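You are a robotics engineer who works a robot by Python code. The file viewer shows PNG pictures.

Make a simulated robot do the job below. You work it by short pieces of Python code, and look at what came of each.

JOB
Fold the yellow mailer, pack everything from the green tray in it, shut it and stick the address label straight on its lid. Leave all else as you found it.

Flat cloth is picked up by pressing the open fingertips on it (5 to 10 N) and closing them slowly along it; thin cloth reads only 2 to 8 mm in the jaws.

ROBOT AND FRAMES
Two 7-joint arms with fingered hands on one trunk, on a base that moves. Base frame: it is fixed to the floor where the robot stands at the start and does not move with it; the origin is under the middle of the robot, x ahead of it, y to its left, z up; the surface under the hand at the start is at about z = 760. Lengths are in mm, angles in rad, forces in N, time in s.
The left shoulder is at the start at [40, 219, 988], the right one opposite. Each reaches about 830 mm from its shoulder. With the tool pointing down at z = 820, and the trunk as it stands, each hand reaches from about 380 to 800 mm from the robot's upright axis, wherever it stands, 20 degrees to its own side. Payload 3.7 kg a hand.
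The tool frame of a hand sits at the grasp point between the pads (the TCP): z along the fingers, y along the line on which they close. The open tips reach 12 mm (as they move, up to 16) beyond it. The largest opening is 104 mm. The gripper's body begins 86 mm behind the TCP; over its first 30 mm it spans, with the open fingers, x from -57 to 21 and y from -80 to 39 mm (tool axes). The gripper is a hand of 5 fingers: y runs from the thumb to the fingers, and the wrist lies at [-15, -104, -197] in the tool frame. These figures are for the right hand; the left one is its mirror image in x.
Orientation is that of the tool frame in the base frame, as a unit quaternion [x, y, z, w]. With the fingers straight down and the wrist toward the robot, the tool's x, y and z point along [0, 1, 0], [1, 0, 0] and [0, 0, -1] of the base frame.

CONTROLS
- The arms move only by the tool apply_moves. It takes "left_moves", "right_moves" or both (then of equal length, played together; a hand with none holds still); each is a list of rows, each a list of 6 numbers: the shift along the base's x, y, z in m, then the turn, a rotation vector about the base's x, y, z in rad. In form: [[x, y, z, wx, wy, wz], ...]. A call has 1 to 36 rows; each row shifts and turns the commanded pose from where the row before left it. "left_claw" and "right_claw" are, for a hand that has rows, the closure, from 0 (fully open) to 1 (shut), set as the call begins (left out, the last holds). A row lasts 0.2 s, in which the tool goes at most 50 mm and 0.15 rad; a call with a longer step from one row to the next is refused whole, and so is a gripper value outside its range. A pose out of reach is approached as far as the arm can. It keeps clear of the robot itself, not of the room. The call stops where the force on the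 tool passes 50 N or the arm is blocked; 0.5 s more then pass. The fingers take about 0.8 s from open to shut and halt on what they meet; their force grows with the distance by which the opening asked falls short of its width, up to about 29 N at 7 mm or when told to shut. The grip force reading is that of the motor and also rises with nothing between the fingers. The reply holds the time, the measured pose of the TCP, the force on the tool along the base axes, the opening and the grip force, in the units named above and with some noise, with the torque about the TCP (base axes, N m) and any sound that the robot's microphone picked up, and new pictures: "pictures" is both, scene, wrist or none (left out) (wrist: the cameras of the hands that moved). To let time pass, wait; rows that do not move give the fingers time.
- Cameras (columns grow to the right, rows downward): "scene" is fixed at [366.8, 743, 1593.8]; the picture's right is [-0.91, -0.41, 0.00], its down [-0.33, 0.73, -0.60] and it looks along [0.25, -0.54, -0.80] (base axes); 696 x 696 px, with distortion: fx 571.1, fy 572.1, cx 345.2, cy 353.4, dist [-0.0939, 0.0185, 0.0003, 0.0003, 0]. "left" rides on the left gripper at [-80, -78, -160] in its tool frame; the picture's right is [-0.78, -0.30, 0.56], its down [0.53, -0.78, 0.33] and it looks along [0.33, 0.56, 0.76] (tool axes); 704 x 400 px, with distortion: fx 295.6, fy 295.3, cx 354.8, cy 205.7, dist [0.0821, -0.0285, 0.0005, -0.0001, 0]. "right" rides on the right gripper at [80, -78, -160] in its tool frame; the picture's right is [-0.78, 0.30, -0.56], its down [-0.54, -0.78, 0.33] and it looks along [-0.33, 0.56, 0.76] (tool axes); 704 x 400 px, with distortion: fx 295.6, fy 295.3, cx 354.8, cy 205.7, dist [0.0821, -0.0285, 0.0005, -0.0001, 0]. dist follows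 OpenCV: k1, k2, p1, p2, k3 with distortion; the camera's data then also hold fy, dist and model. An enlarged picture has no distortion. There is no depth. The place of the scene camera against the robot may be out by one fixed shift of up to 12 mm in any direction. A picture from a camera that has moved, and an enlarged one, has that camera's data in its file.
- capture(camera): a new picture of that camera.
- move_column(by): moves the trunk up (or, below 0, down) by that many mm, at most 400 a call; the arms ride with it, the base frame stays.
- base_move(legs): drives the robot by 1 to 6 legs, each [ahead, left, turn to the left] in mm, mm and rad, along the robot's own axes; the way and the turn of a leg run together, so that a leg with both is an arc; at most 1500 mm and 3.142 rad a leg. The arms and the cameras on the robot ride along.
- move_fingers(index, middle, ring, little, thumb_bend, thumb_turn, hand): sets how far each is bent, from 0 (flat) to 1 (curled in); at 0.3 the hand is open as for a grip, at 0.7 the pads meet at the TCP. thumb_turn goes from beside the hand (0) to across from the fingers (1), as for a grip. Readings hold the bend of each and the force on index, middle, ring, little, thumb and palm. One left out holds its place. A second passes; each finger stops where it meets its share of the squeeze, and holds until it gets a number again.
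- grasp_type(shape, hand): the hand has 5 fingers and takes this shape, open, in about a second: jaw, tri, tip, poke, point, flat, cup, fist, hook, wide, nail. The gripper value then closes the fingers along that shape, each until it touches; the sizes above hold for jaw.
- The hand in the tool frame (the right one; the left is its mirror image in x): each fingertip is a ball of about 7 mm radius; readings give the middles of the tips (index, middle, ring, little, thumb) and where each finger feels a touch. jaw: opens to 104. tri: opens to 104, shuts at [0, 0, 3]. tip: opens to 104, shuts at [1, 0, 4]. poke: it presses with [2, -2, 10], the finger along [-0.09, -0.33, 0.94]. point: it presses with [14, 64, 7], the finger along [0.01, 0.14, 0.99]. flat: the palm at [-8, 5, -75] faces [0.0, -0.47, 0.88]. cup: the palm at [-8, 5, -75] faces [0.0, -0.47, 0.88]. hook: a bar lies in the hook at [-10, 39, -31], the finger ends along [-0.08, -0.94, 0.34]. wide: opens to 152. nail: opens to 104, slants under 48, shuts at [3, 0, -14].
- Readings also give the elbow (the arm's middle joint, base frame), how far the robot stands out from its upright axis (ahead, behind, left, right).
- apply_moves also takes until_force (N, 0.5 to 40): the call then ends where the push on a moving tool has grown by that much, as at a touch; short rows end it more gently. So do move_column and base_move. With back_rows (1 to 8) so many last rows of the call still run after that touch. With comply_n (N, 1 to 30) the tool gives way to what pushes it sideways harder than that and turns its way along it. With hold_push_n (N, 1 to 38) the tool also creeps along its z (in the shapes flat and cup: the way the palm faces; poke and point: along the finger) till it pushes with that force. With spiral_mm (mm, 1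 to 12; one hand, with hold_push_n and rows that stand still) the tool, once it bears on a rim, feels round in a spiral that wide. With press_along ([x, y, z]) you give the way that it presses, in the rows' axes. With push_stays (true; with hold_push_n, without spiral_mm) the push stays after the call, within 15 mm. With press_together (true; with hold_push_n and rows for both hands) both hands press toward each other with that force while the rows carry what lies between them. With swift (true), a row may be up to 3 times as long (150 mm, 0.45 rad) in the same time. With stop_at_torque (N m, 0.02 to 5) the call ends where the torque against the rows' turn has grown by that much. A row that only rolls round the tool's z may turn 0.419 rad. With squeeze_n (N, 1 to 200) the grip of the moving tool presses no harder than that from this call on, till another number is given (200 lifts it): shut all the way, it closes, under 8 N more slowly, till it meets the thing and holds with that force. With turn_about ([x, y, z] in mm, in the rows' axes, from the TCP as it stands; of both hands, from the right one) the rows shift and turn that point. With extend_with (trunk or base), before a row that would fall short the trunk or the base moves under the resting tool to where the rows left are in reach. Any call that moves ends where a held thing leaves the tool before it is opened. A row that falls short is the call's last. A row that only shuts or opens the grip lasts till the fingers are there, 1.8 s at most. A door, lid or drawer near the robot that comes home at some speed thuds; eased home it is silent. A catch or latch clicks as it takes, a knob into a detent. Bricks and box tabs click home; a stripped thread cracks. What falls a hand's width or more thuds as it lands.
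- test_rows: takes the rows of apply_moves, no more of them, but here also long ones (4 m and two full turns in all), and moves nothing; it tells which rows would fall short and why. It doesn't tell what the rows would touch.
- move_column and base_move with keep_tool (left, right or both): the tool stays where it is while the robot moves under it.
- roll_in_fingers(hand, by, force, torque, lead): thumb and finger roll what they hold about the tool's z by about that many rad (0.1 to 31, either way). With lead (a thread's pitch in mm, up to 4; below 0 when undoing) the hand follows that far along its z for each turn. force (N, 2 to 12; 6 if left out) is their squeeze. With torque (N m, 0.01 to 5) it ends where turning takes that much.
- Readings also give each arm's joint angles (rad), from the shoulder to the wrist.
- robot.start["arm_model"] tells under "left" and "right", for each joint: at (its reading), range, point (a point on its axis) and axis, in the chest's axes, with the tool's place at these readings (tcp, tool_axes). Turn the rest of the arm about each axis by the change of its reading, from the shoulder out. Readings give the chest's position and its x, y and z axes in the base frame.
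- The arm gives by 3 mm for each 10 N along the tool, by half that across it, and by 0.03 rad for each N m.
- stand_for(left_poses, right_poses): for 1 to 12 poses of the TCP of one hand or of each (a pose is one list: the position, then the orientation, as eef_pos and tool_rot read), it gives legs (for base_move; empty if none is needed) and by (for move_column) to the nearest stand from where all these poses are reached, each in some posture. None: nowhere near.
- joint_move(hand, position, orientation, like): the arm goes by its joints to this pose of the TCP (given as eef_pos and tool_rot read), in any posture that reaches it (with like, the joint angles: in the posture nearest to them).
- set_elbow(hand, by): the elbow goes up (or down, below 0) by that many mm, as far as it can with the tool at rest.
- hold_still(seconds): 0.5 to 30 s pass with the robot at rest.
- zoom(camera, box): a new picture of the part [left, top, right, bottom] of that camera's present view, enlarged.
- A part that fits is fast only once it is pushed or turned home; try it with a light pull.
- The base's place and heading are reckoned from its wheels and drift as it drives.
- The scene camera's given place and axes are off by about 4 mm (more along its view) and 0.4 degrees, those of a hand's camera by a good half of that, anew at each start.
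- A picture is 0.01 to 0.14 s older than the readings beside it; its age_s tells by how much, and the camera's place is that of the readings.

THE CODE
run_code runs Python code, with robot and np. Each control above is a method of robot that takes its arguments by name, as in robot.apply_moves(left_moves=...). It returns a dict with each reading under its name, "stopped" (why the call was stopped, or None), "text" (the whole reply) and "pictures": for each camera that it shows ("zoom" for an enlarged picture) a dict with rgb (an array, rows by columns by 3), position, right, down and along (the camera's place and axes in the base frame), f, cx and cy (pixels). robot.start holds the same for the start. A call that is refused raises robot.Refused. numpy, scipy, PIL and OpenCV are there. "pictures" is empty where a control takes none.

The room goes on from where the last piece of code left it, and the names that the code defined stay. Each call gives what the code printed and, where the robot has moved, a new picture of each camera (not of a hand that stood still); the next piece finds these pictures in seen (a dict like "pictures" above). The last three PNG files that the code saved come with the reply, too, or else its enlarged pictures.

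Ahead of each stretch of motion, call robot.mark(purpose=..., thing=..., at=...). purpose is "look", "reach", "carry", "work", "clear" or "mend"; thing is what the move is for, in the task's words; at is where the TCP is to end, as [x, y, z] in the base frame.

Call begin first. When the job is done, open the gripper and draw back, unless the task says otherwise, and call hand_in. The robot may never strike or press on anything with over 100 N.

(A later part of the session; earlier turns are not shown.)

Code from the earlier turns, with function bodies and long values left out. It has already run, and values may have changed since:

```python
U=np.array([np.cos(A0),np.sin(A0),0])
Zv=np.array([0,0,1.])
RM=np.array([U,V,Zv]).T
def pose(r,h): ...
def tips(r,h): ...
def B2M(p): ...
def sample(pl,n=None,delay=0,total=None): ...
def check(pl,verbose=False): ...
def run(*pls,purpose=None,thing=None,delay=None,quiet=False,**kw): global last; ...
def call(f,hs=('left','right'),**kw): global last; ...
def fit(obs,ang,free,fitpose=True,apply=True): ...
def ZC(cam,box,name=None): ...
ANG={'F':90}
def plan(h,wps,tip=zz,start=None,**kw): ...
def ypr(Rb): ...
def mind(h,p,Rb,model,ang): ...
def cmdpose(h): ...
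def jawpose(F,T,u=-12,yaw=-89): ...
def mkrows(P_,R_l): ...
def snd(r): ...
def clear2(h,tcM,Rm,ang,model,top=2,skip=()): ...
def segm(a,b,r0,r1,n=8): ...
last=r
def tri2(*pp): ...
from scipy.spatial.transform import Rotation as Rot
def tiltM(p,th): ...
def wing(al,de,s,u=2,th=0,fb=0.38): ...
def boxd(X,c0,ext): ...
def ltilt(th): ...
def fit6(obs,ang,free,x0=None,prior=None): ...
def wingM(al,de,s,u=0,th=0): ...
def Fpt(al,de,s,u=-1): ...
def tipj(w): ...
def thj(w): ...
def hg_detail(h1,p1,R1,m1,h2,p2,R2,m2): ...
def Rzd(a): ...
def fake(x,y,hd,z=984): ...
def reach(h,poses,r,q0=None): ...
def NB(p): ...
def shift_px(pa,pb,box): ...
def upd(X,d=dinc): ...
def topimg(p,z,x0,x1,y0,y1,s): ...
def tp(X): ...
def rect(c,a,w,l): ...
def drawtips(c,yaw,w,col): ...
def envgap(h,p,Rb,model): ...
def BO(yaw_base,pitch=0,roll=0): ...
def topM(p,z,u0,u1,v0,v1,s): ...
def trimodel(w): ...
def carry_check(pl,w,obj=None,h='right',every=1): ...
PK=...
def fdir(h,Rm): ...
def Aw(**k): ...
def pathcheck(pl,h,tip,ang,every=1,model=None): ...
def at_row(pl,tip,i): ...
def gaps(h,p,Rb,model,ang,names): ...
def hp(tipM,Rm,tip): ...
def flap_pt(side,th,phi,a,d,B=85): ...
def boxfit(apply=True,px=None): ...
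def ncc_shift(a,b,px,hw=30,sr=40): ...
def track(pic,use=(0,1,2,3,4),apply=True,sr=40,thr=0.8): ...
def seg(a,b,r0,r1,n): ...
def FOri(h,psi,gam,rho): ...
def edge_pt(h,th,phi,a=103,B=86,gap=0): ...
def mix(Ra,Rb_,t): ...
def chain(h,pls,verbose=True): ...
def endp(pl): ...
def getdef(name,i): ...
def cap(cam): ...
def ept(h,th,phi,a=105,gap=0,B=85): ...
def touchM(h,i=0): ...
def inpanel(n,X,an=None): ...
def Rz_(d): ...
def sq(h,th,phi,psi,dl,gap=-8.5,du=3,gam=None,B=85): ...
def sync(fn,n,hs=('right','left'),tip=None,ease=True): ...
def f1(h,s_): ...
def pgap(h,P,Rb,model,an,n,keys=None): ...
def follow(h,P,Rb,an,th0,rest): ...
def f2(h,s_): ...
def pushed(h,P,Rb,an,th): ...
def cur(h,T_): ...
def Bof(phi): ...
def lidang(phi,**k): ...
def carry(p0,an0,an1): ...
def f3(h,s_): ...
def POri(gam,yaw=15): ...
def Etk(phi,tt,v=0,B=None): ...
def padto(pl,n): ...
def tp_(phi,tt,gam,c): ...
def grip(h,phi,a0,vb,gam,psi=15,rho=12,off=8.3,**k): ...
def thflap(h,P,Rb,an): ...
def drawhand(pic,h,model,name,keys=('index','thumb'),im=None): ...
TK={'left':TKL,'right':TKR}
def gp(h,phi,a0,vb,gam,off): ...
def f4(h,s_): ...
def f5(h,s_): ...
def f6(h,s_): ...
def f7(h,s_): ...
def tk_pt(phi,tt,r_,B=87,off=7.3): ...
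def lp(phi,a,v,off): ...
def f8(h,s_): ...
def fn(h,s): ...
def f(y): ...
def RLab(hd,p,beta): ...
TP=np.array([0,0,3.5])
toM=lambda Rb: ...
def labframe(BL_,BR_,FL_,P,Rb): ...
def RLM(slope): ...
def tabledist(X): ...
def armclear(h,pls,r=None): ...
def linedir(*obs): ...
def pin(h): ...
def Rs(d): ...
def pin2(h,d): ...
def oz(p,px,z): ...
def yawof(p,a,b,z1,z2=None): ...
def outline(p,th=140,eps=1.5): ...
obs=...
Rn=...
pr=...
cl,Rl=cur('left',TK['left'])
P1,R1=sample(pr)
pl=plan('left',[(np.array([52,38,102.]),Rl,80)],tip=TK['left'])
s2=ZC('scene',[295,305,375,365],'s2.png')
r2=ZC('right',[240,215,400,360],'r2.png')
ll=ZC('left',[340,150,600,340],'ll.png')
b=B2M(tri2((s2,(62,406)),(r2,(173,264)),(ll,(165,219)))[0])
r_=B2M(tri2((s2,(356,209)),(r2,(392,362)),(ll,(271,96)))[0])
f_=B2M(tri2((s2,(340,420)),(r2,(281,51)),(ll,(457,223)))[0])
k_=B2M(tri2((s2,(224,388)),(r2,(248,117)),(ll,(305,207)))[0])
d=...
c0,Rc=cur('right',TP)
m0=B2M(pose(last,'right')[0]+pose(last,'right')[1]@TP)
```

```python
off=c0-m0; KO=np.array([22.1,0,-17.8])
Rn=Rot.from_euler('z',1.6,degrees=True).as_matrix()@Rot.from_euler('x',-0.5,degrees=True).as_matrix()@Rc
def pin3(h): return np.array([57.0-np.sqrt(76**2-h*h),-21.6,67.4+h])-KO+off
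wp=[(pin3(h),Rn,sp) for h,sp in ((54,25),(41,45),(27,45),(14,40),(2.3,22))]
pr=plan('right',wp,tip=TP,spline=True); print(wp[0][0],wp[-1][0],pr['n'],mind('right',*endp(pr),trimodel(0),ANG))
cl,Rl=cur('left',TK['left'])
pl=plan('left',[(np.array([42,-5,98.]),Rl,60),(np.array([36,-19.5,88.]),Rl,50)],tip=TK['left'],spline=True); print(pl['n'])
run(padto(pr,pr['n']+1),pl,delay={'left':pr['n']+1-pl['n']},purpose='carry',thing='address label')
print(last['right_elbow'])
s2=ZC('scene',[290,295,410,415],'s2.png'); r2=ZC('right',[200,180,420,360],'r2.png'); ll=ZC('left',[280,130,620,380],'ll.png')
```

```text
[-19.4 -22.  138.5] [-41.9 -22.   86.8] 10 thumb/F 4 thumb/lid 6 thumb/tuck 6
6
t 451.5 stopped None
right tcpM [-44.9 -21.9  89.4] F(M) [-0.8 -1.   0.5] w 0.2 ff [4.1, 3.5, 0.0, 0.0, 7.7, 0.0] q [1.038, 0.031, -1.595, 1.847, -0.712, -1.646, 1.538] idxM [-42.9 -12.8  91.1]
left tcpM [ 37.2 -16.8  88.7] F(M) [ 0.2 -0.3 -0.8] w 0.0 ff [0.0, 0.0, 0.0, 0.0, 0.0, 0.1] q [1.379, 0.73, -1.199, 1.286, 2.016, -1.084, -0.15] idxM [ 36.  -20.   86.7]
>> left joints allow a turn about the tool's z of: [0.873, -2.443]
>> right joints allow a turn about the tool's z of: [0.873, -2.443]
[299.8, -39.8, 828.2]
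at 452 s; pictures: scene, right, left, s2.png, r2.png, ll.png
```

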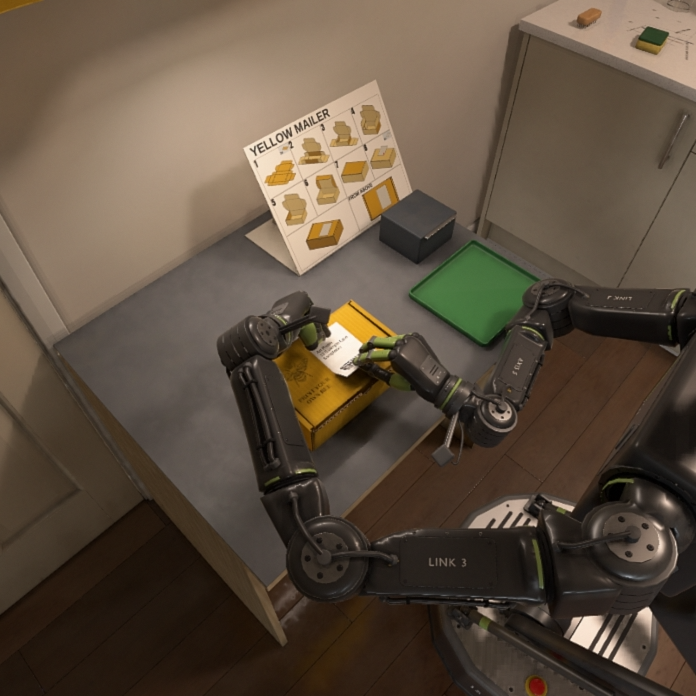

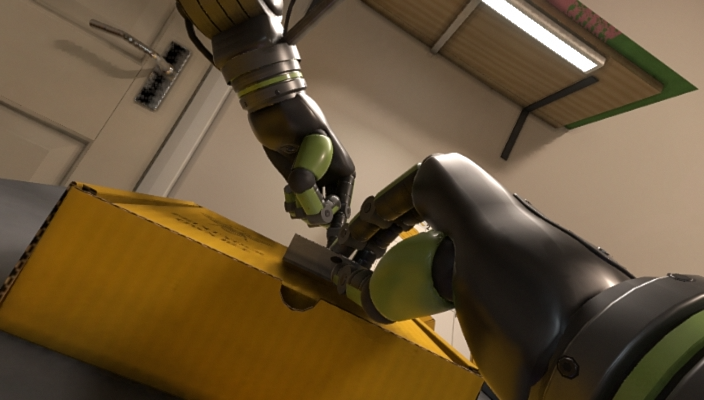

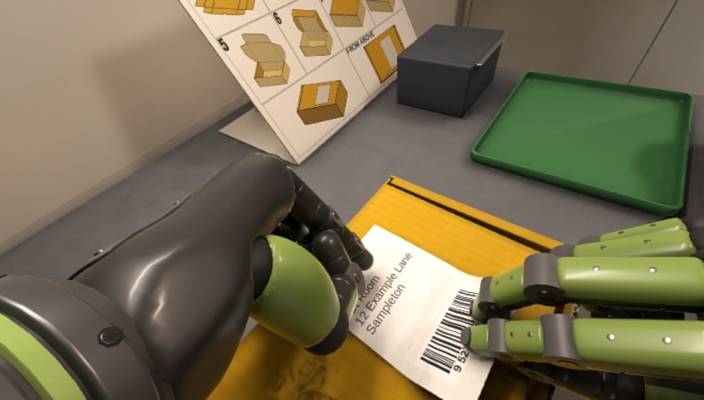

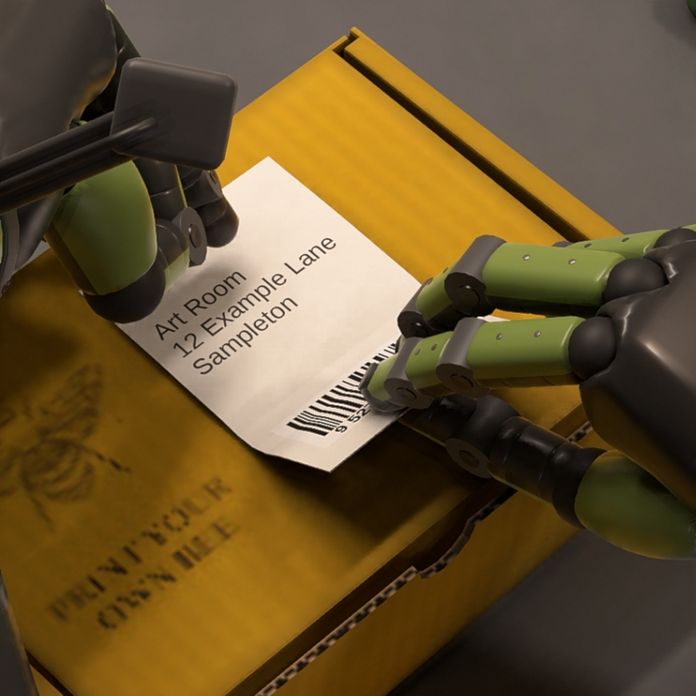

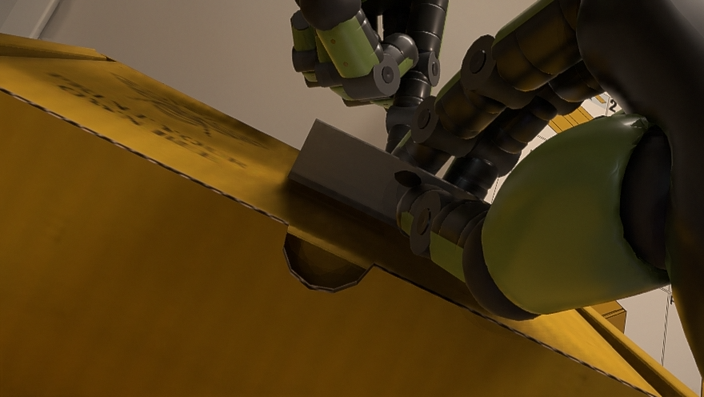

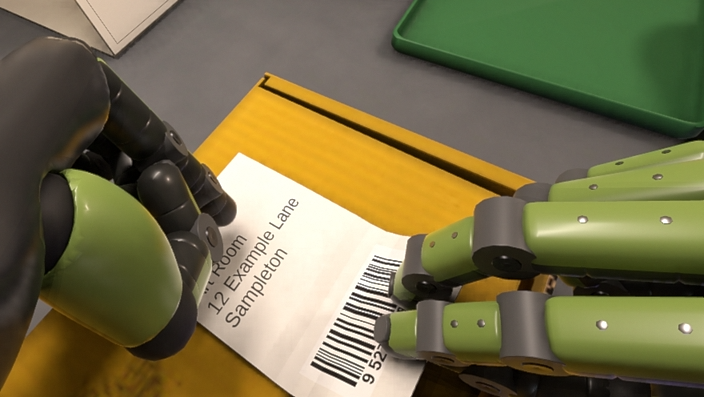

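```python
print('s label right',yawof(s2,(268,156),(340,217),68.2,67.8)); print('s label far',yawof(s2,(268,156),(223,189),68.2)); print('s label left',yawof(s2,(118,325),(178,379),68.2,67.8))
print('s lid right',yawof(s2,(337,52),(568,240),67.8,66.2)); print('s lid back',yawof(s2,(335,46),(236,115),67.8))
print('l label right',yawof(ll,(238,153),(318,196),68.2,67.8)); print('l lid right',yawof(ll,(259,86),(495,195),67.8,66.2))
print('kink',B2M(tri2((s2,(261,453)),(r2,(289,174)))[0]),'FL',B2M(tri2((s2,(330,472)),(r2,(316,119)))[0]))
```

```text
s label right (array([ 56.4, -59.3,  68.2]), array([ 24.6, -59. ,  67.8]), -0.4)
s label far (array([ 56.4, -59.3,  68.2]), array([ 56.3, -40.6,  68.2]), 0.52)
s label left (array([39.5, 16.1, 68.2]), array([13.3, 16.2, 67.8]), -0.17)
s lid right (array([  72.7, -103.7,   67.8]), array([ -27.4, -103.4,   66.2]), -0.17)
s lid back (array([  75. , -104.9,   67.8]), array([ 75.3, -63.4,  67.8]), -0.51)
l label right (array([ 55.6, -58.2,  68.2]), array([ 11.6, -58. ,  67.8]), -0.22)
l lid right (array([  72.8, -102.7,   67.8]), array([ -50. , -100.7,   66.2]), -0.91)
kink [-22.5  16.8  68.6] FL [-50.5  16.7  88.8]
at 452 s; pictures: none, as the robot has not moved
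```

```python
cl,Rl=cur('left',TK['left']); c0,Rc=cur('right',TP)
pl=plan('left',[(np.array([36,-20.5,77.]),Rl,35),(np.array([36,-20.5,68.5]),Rl,14)],tip=TK['left'],spline=True); print(pl['n'])
pr=plan('right',[(c0+[0.3,0,1.5],Rc,3)],tip=TP); pr['n']=pl['n']
run(pl,pr,purpose='work',thing='address label')
if 6<last['left_finger forces'][0]<20:
    robot.mark(purpose='clear',thing='address label',at=[float(a) for a in np.round(pose(last,'right')[0])])
    call('apply_moves',right_moves=[[0]*6],right_claw=0.905)
    print(last['right_touch'],last['right_fingertips'])
s2=ZC('scene',[290,295,410,415],'s2.png'); r2=ZC('right',[200,180,420,360],'r2.png'); ll=ZC('left',[280,130,620,380],'ll.png')
```

```text
5
t 453.0 stopped None
left tcpM [ 38.2 -18.3  76.7] F(M) [ 0.3 -1.7 10.6] w 0.0 ff [9.9, 0.0, 0.0, 0.0, 0.0, 0.0] q [1.347, 0.728, -1.192, 1.283, 2.016, -1.066, -0.175] idxM [ 34.3 -20.9  75.5]
right tcpM [-43.9 -21.7  90.7] F(M) [ 0.2 -0.2  0.8] w 0.2 ff [4.0, 3.8, 0.0, 0.1, 7.6, 0.0] q [1.04, 0.03, -1.592, 1.847, -0.709, -1.646, 1.534] idxM [-41.9 -12.6  92.4]
>> left joints allow a turn about the tool's z of: [0.873, -2.443]
>> right joints allow a turn about the tool's z of: [0.873, -2.443]
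t 454.1 stopped None
left tcpM [ 37.5 -17.6  77.4] F(M) [-1.1 -0.9 11. ] w 0.0 ff [10.6, 0.0, 0.1, 0.1, 0.1, 0.1] q [1.347, 0.728, -1.19, 1.283, 2.016, -1.066, -0.175] idxM [ 35.5 -20.2  76.5]
right tcpM [-44.2 -21.4  90.7] F(M) [0.5 0.9 0.3] w 9.9 ff [0.0, 0.1, 0.0, 0.1, 0.9, 0.0] q [1.04, 0.03, -1.592, 1.847, -0.709, -1.644, 1.534] idxM [-40.  -12.7  96.6]
>> right joints allow a turn about the tool's z of: [0.873, -2.443]
[None, None, None, None, [-0.7, -8.7, 2.4]] [[8.0, 7.4, 3.1], [-9.6, 5.7, 3.0], [-24.2, -4.3, -65.7], [-37.2, -6.5, -68.9], [0.6, -14.9, 2.1]]
at 454 s; pictures: scene, right, left, s2.png, r2.png, ll.png
```

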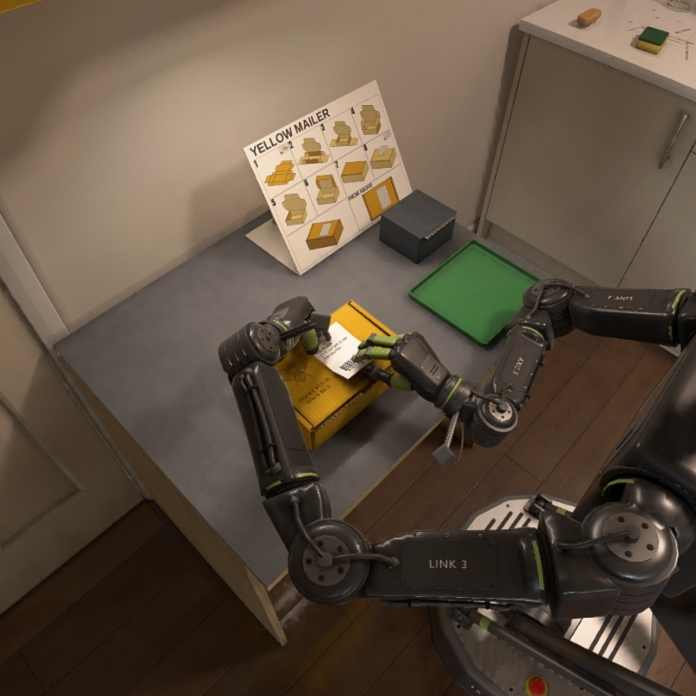

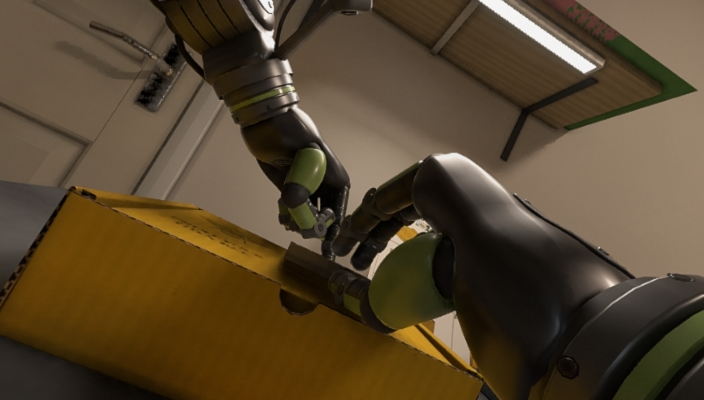

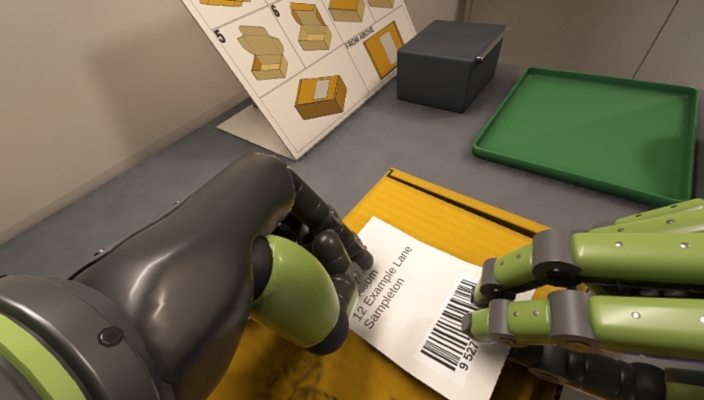

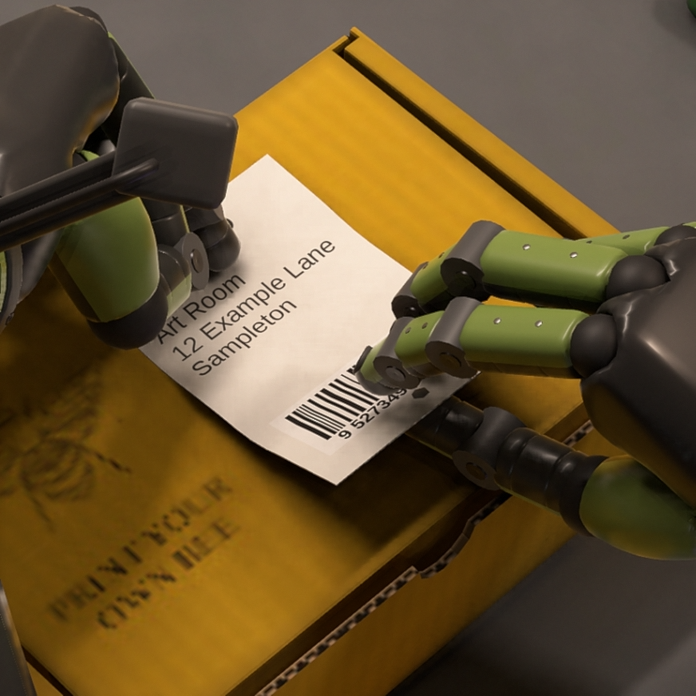

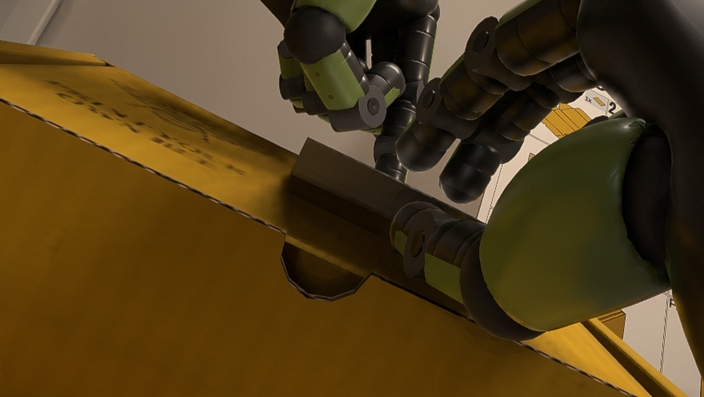

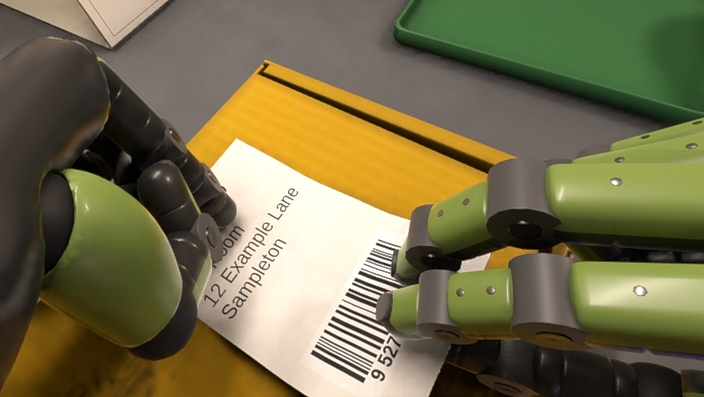

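```python
rw=[list(np.r_[(-U*s+Zv*0.08*s)/1000,0,0,0]) for s in (2,2,2,2,3,3,4,4,4)]
robot.mark(purpose='clear',thing='address label',at=[float(a) for a in np.round(pose(last,'right')[0]-26*U)])
call('apply_moves',right_moves=rw,until_force=2.8)
print(last['right_touch'],last['right_fingertips'])
s2=ZC('scene',[290,295,410,415],'s2.png'); r2=ZC('right',[200,180,420,360],'r2.png'); ll=ZC('left',[280,130,620,400],'ll.png')
```

```text
t 455.3 stopped stopped in row 3 (right hand): the force on the tool changed by as much as was asked; the commanded pose now lies on the row's line, as far along as the tool got
left tcpM [ 37.5 -17.4  77.9] F(M) [-0.8  1.2  3.5] w 0.0 ff [3.2, 0.0, 0.0, 0.0, 0.1, 0.1] q [1.346, 0.73, -1.187, 1.285, 2.018, -1.07, -0.173] idxM [ 36.8 -21.5  75.6]
right tcpM [-46.4 -22.2  91.2] F(M) [-0.   0.5 -0.4] w 8.7 ff [0.1, 0.1, 0.0, 0.1, 0.7, 0.0] q [1.037, 0.03, -1.592, 1.854, -0.714, -1.649, 1.531] idxM [-42.2 -13.5  97.1]
>> right joints allow a turn about the tool's z of: [0.873, -2.443]
>> stopped in row 3 (right hand): the force on the tool changed by as much as was asked; the commanded pose now lies on the row's line, as far along as the tool got
[None, None, None, None, [0.0, -5.5, 1.4]] [[8.0, 7.4, 3.1], [-9.6, 5.7, 3.0], [-24.2, -4.3, -65.7], [-37.2, -6.5, -68.9], [0.0, -12.7, 2.3]]
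at 455 s; pictures: scene, s2.png, r2.png, ll.png
```

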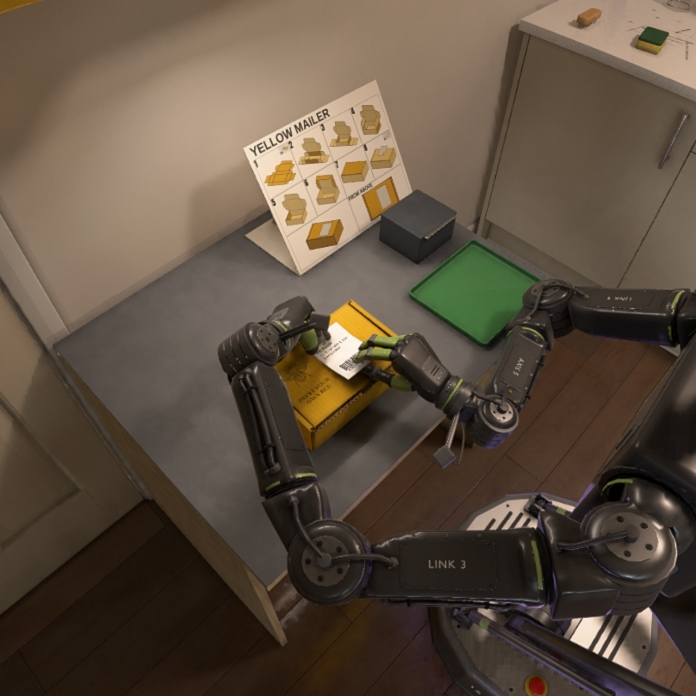

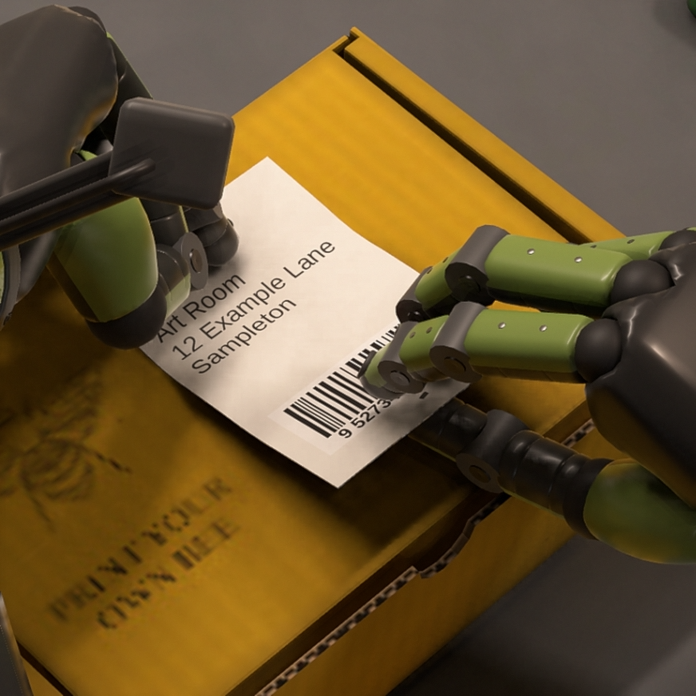

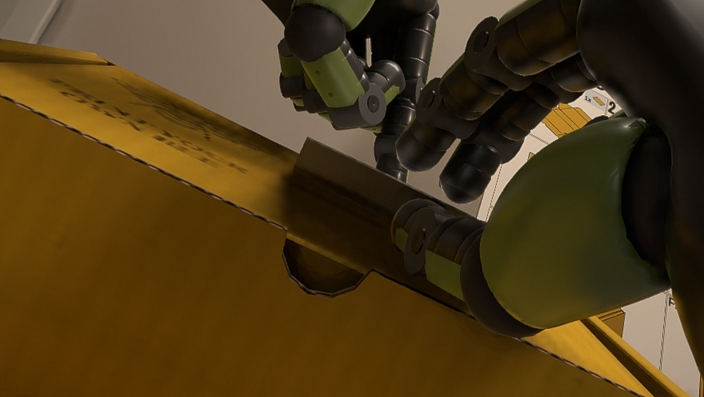

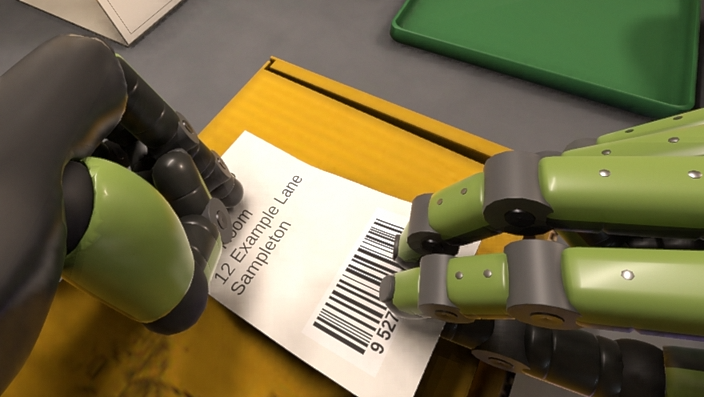

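```python
print('touch',touchM('right',4),'ball',B2M(tips(last,'right')[4]))
print('kink',B2M(tri2((s2,(264,449)),(r2,(293,174)))[0]),'FL',B2M(tri2((s2,(337,488)),(r2,(307,137)))[0]),'BR',oz(s2,(268,157),68.2))
dc=tri2((s2,(476,471)),(r2,(421,236))); print('IP disc',B2M(dc[0]),dc[1])
TT=np.array([0.3,-14.0,2.3])
c0,Rc=cur('right',TT); cl,Rl=cur('left',TK['left']); print(c0,cl,ypr(RM@Rc))
for u_ in (8,4,0):
    p_,Rb_=hp([u_,-21,75.],Rl,TK['left']); o=[]
    for dp in (0,15,30,45):
        R_=Rot.from_euler('y',dp,degrees=True).as_matrix()@Rc; pr_,Rr_=hp(c0+[3-0.1*dp,0,0],R_,TT)
        o.append(hg_detail('right',pr_,Rr_,trimodel(11),'left',p_,Rb_,PK)[0])
    print(u_,o)
for dp in (0,15,30,45):
    R_=Rot.from_euler('y',dp,degrees=True).as_matrix()@Rc; pr_,Rr_=hp(c0+[3-0.1*dp,0,0],R_,TT)
    T_=np.array(last['right_fingertips'])[[0,1]]; print(dp,[B2M(pr_+Rr_@t_) for t_ in T_],mind('right',pr_,Rr_,trimodel(11),ANG))
```

```text
touch [-47.7 -22.   85.7] ball [-50.2 -22.   78.9]
kink [-23.8  16.7  72.1] FL [-54.5  17.7  86.6] BR [ 56.1 -59.   68.2]
IP disc [-73.  -18.5  78.3] [0.3, 0.3]
[-50.3 -22.3  76.8] [ 36.7 -21.5  74.6] [13.4 63.1  4.6]
8 [np.float64(22.5), np.float64(19.0), np.float64(17.4), np.float64(14.8)]
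4 [np.float64(19.4), np.float64(16.1), np.float64(14.7), np.float64(12.7)]
0 [np.float64(16.5), np.float64(13.5), np.float64(12.4), np.float64(11.0)]
0 [array([-38.6, -13.9,  96.1]), array([-35.4, -31. ,  93.2])] thumb/F 2 thumb/lid 4 thumb/tuck 4
15 [array([-35.4, -13.9,  93.2]), array([-33. , -31. ,  89.6])] thumb/lid 4 thumb/F 9 thumb/tuck 9
30 [array([-33.1, -13.9,  89.2]), array([-31.8, -31. ,  85.1])] thumb/lid 3 thumb/tuck 13 thumb/F 15
45 [array([-32. , -13.9,  84.3]), array([-31.8, -31. ,  80. ])] thumb/lid 3 thumb/tuck 14 thumb/F 18
at 455 s; pictures: scene
```

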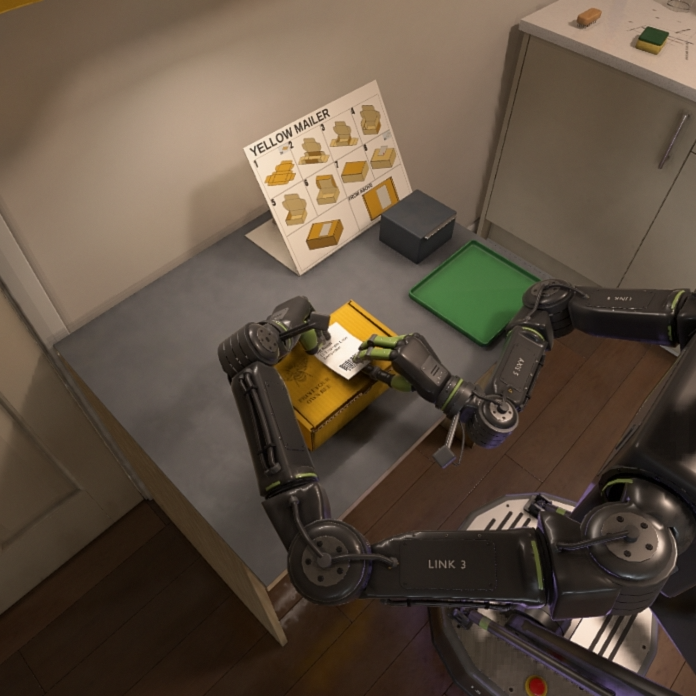

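```python
pl=plan('left',[(np.array([33,-21.3,83.]),Rl,35),(np.array([12,-21.3,84.]),Rl,55),(np.array([7,-21.3,76.]),Rl,30),(np.array([7,-21.3,68.]),Rl,16)],tip=TK['left'],spline=True); print(pl['n'])
P2,R2=sample(pl); print([B2M(p+r.as_matrix()@TK['left'])[[0,2]].round(0).tolist() for p,r in zip(P2,R2)])
pr=plan('right',[(c0+[3,0.5,0],Rc,6)],tip=TT)
run(pl,padto(pr,pl['n']),purpose='work',thing='address label')
print('touch',touchM('right',4),touchM('left'))
s2=ZC('scene',[290,295,410,415],'s2.png'); r2=ZC('right',[200,180,420,360],'r2.png'); ll=ZC('left',[280,130,620,400],'ll.png')
```

```text
8
[[37.0, 75.0], [35.0, 81.0], [28.0, 86.0], [18.0, 87.0], [11.0, 83.0], [8.0, 78.0], [7.0, 74.0], [7.0, 71.0], [7.0, 68.0]]
t 457.4 stopped None
left tcpM [  9.6 -17.9  76.5] F(M) [ 1.8 -0.2 10. ] w 0.0 ff [9.4, 0.0, 0.0, 0.0, 0.1, 0.0] q [1.309, 0.817, -1.175, 1.447, 1.997, -1.021, -0.108] idxM [  8.1 -21.9  75.4]
right tcpM [-41.5 -21.2  90.2] F(M) [ 0.5 -1.1 -0.7] w 8.6 ff [0.1, 0.1, 0.0, 0.0, 0.3, 0.0] q [1.038, 0.031, -1.587, 1.84, -0.71, -1.637, 1.536] idxM [-37.3 -12.4  96.1]
>> left joints allow a turn about the tool's z of: [1.222, -2.793]
>> right joints allow a turn about the tool's z of: [0.873, -2.443]
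touch [-42.5 -21.4  81.9] [ 11.1 -22.   66.8]
at 457 s; pictures: scene, right, left, s2.png, r2.png, ll.png
```

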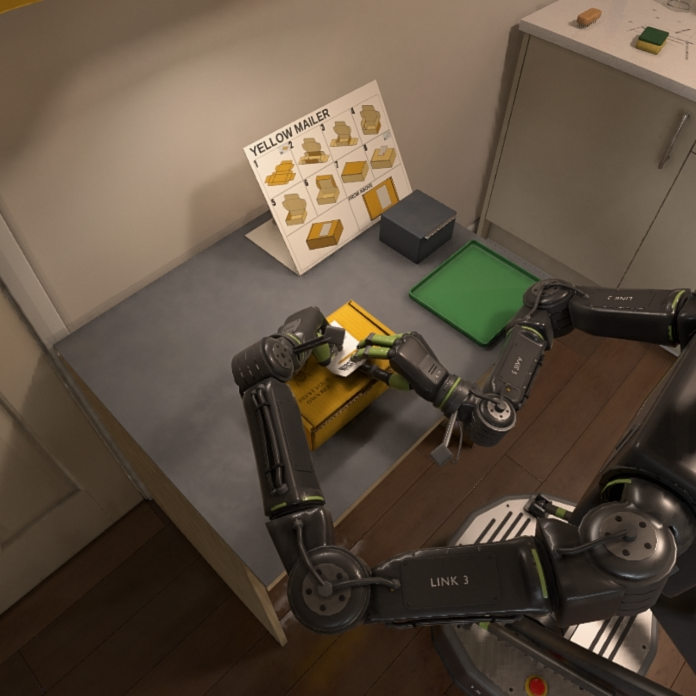

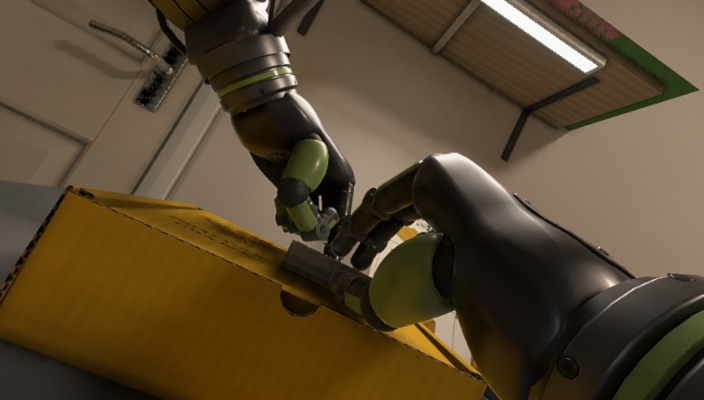

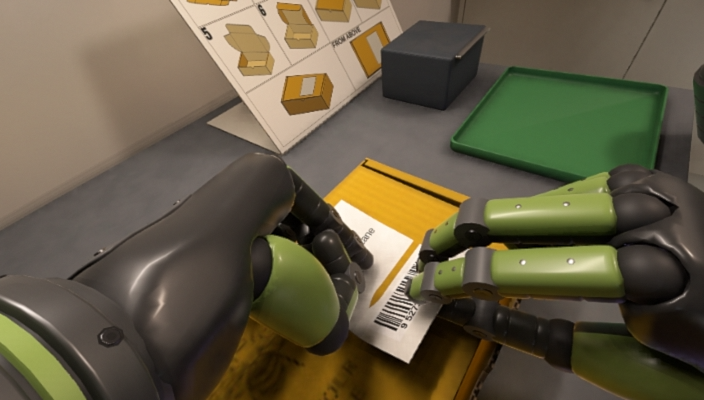

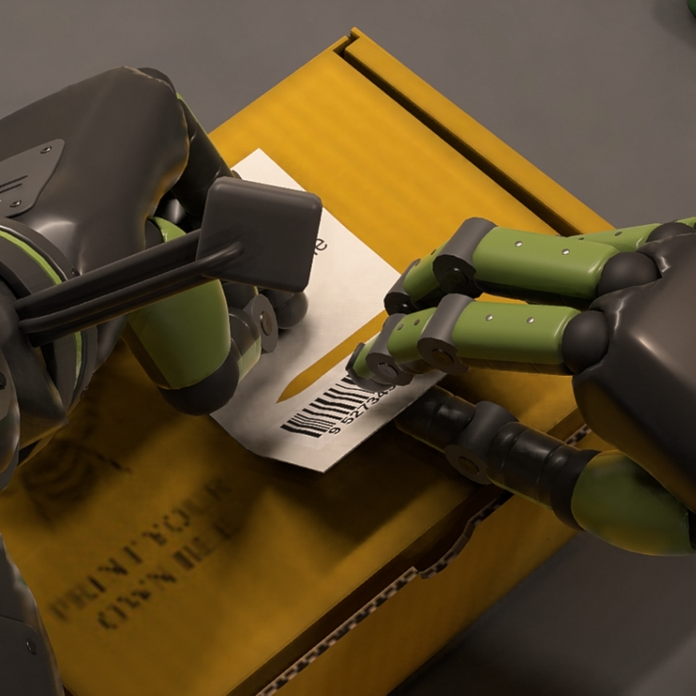

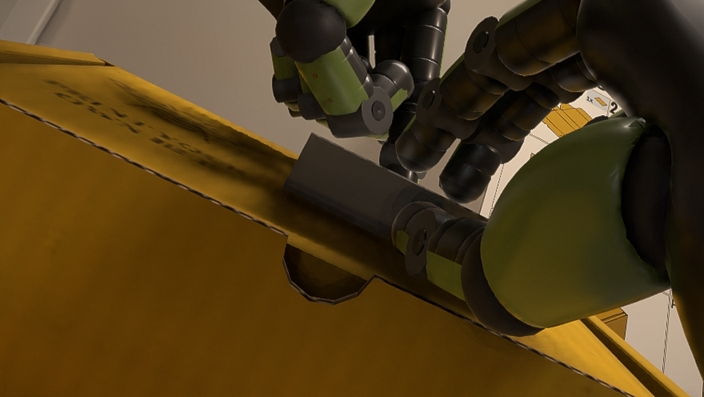

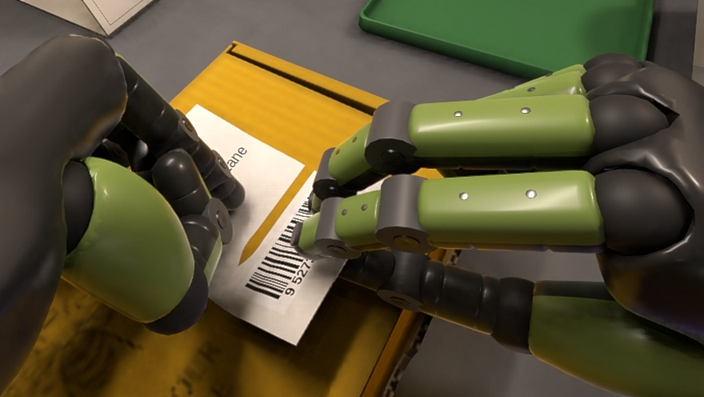

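```python
print('s label right',yawof(s2,(259,149),(392,262),68.2,67.4)); print('s lid right',yawof(s2,(337,52),(568,240),67.8,66.2))
print('l label right',yawof(ll,(196,104),(303,165),68.2,67.4)); print('l lid right',yawof(ll,(230,53),(370,111),67.8,66.4))
c0,Rc=cur('right',TP); cl,Rl=cur('left',TK['left']); P,Rb=cmdpose('right')
for w in (9,18,26,34,45):
    print(w,hg_detail('right',P+Rb[:,1]*(w-9)/2,Rb,trimodel(w),'left',*pose(last,'left'),PK))
l5=ZC('left',[350,215,470,330],'l5.png'); r5=ZC('right',[300,235,390,325],'r5.png'); c8=ZC('scene',[364,135,404,175],'c8.png')
```

```text
s label right (array([ 60.3, -59.2,  68.2]), array([  1.9, -58.7,  67.4]), -0.44)
s lid right (array([  72.7, -103.7,   67.8]), array([ -27.4, -103.4,   66.2]), -0.17)
l label right (array([ 61. , -57.1,  68.2]), array([ -7.5, -54.2,  67.4]), -2.42)
l lid right (array([  70.9, -101.3,   67.8]), array([ -18.1, -102.5,   66.4]), 0.79)
9 (np.float64(22.1), array([-35., -15., 100.]), np.float64(7.0), array([-6.,  6., 97.]), np.float64(7.5))
18 (np.float64(20.3), array([-31., -14., 108.]), np.float64(7.0), array([-6.,  6., 97.]), np.float64(7.5))
26 (np.float64(20.6), array([-28., -14., 115.]), np.float64(7.0), array([-6.,  6., 97.]), np.float64(7.5))
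34 (np.float64(21.9), array([-24., -14., 122.]), np.float64(7.0), array([ -1.,   5., 101.]), np.float64(7.375))
45 (np.float64(24.1), array([-19., -14., 132.]), np.float64(7.0), array([  8.,   2., 110.]), np.float64(7.125))
at 457 s; pictures: scene, l5.png, r5.png, c8.png
```

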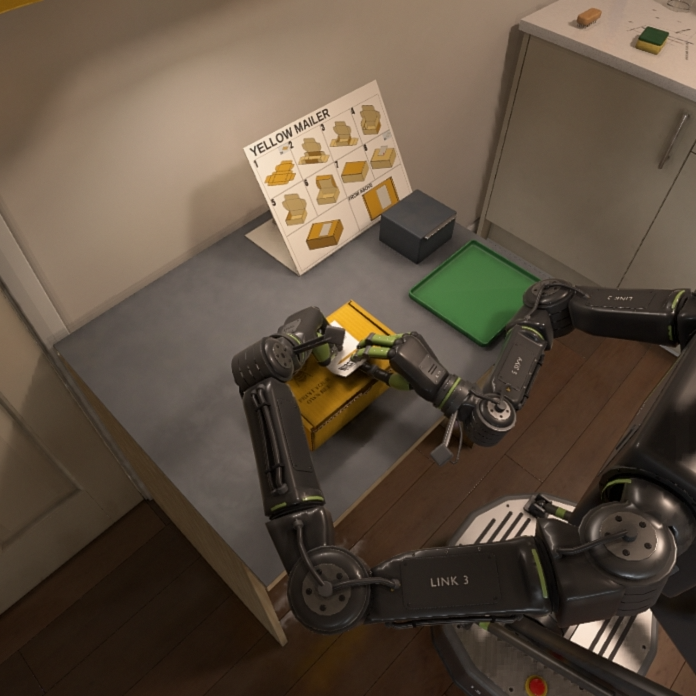

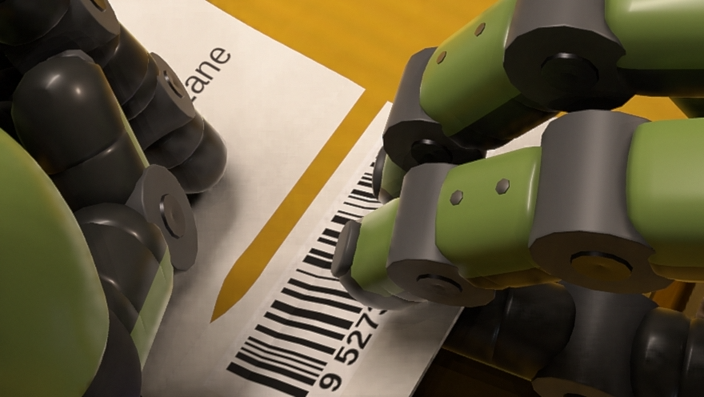

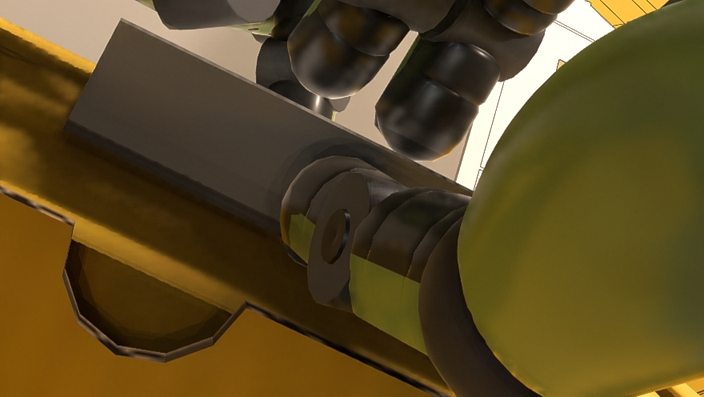

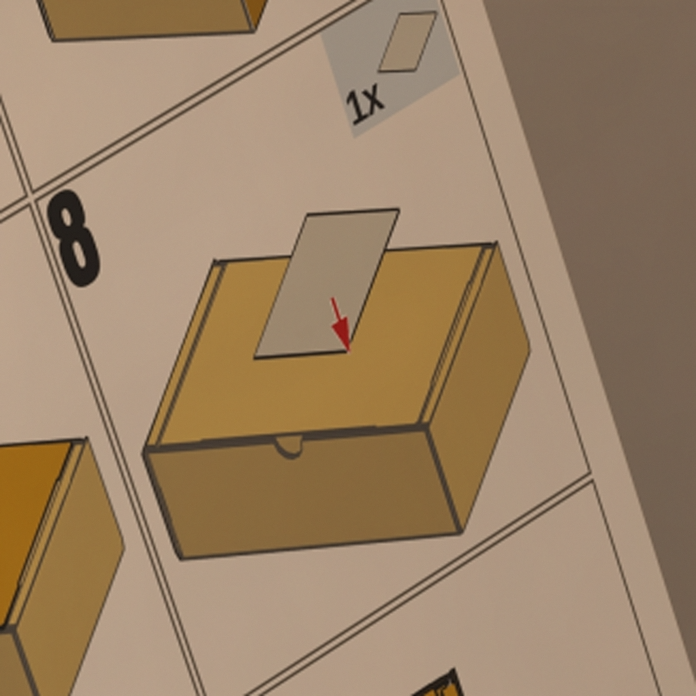

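```python
yv=Rb[:,1]
robot.mark(purpose='clear',thing='address label',at=[float(a) for a in np.round(P+12.5*yv-30*U)])
call('apply_moves',right_moves=[list(np.r_[yv*0.008,0,0,0]),list(np.r_[yv*0.0045,0,0,0]),[0]*6],left_moves=[[0,0,-0.002,0,0,0],[0,0,-0.002,0,0,0],[0]*6],right_claw=0.675)
print(touchM('right',4),B2M(tips(last,'right')[4]),last['right_touch'],last['right_fingertips'])
s2=ZC('scene',[290,295,410,415],'s2.png'); r5=ZC('right',[280,225,400,345],'r5.png'); l5=ZC('left',[330,190,530,380],'l5.png')
```

```text
t 459.2 stopped None
left tcpM [ 10.8 -19.   74.8] F(M) [ 2.9 -2.1 12.8] w 0.0 ff [13.1, 0.0, 0.0, 0.0, 0.0, 0.0] q [1.302, 0.813, -1.171, 1.442, 1.998, -1.016, -0.115] idxM [  5.8 -18.9  75.3]
right tcpM [-36.4 -22.1 100.8] F(M) [ 1.1  0.9 -0.6] w 32.1 ff [0.1, 0.1, 0.1, 0.0, 0.0, 0.0] q [1.054, 0.031, -1.56, 1.84, -0.688, -1.621, 1.518] idxM [-23.9 -13.5 120.3]
>> left joints allow a turn about the tool's z of: [1.222, -2.793]
>> right joints allow a turn about the tool's z of: [0.873, -2.269]
Traceback (most recent call last):
  File "code380", line 5, in <module>
    print(touchM('right',4),B2M(tips(last,'right')[4]),last['right_touch'],last['right_fingertips'])
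                                                       ~~~~^^^^^^^^^^^^^^^
KeyError: 'right_touch'
at 459 s; pictures: scene, right
```

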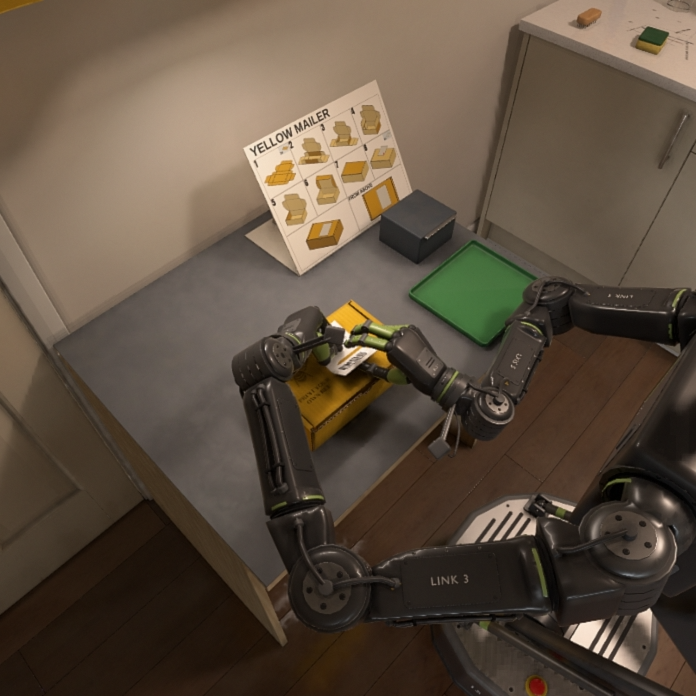

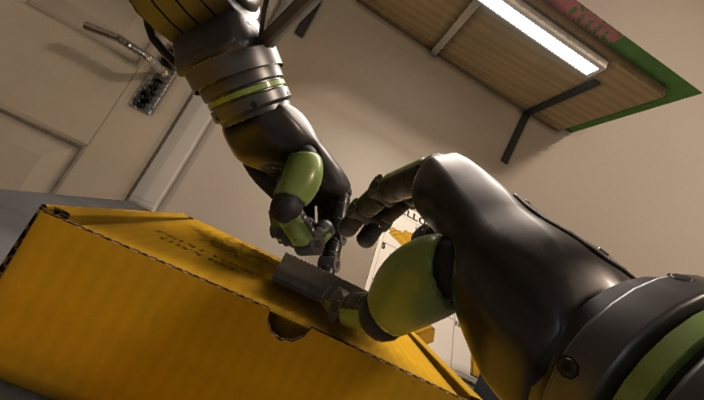

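```python
print(B2M(tips(last,'right')[4]))
rw=[list(np.r_[(-U*s+Zv*0.10*s)/1000,0,0,0]) for s in (2,3,3,4,4,5,5,5)]
call('apply_moves',right_moves=rw,until_force=3.5)
print(touchM('right',4),last['right_elbow'])
s2=ZC('scene',[290,295,410,415],'s2.png'); r5=ZC('right',[240,225,400,365],'r5.png'); l5=ZC('left',[310,170,530,400],'l5.png')
```

```text
[-45.6 -22.5  77.9]
t 461.3 stopped None
left tcpM [ 10.6 -18.   73.8] F(M) [ 2.6 -2.2 11.4] w 0.0 ff [11.2, 0.0, 0.1, 0.0, 0.0, 0.0] q [1.306, 0.813, -1.173, 1.442, 1.997, -1.019, -0.11] idxM [  2.7 -16.3  75.7]
right tcpM [-68.3 -23.3 104.4] F(M) [-0.3 -0.1  0.1] w 31.7 ff [0.0, 0.1, 0.0, 0.0, 0.0, 0.0] q [1.042, 0.005, -1.59, 1.915, -0.714, -1.716, 1.473] idxM [-55.8 -14.6 123.9]
>> right joints allow a turn about the tool's z of: [0.698, -2.443]
None [305.1, -32.5, 827.4]
at 461 s; pictures: scene, right, s2.png, r5.png, l5.png
```

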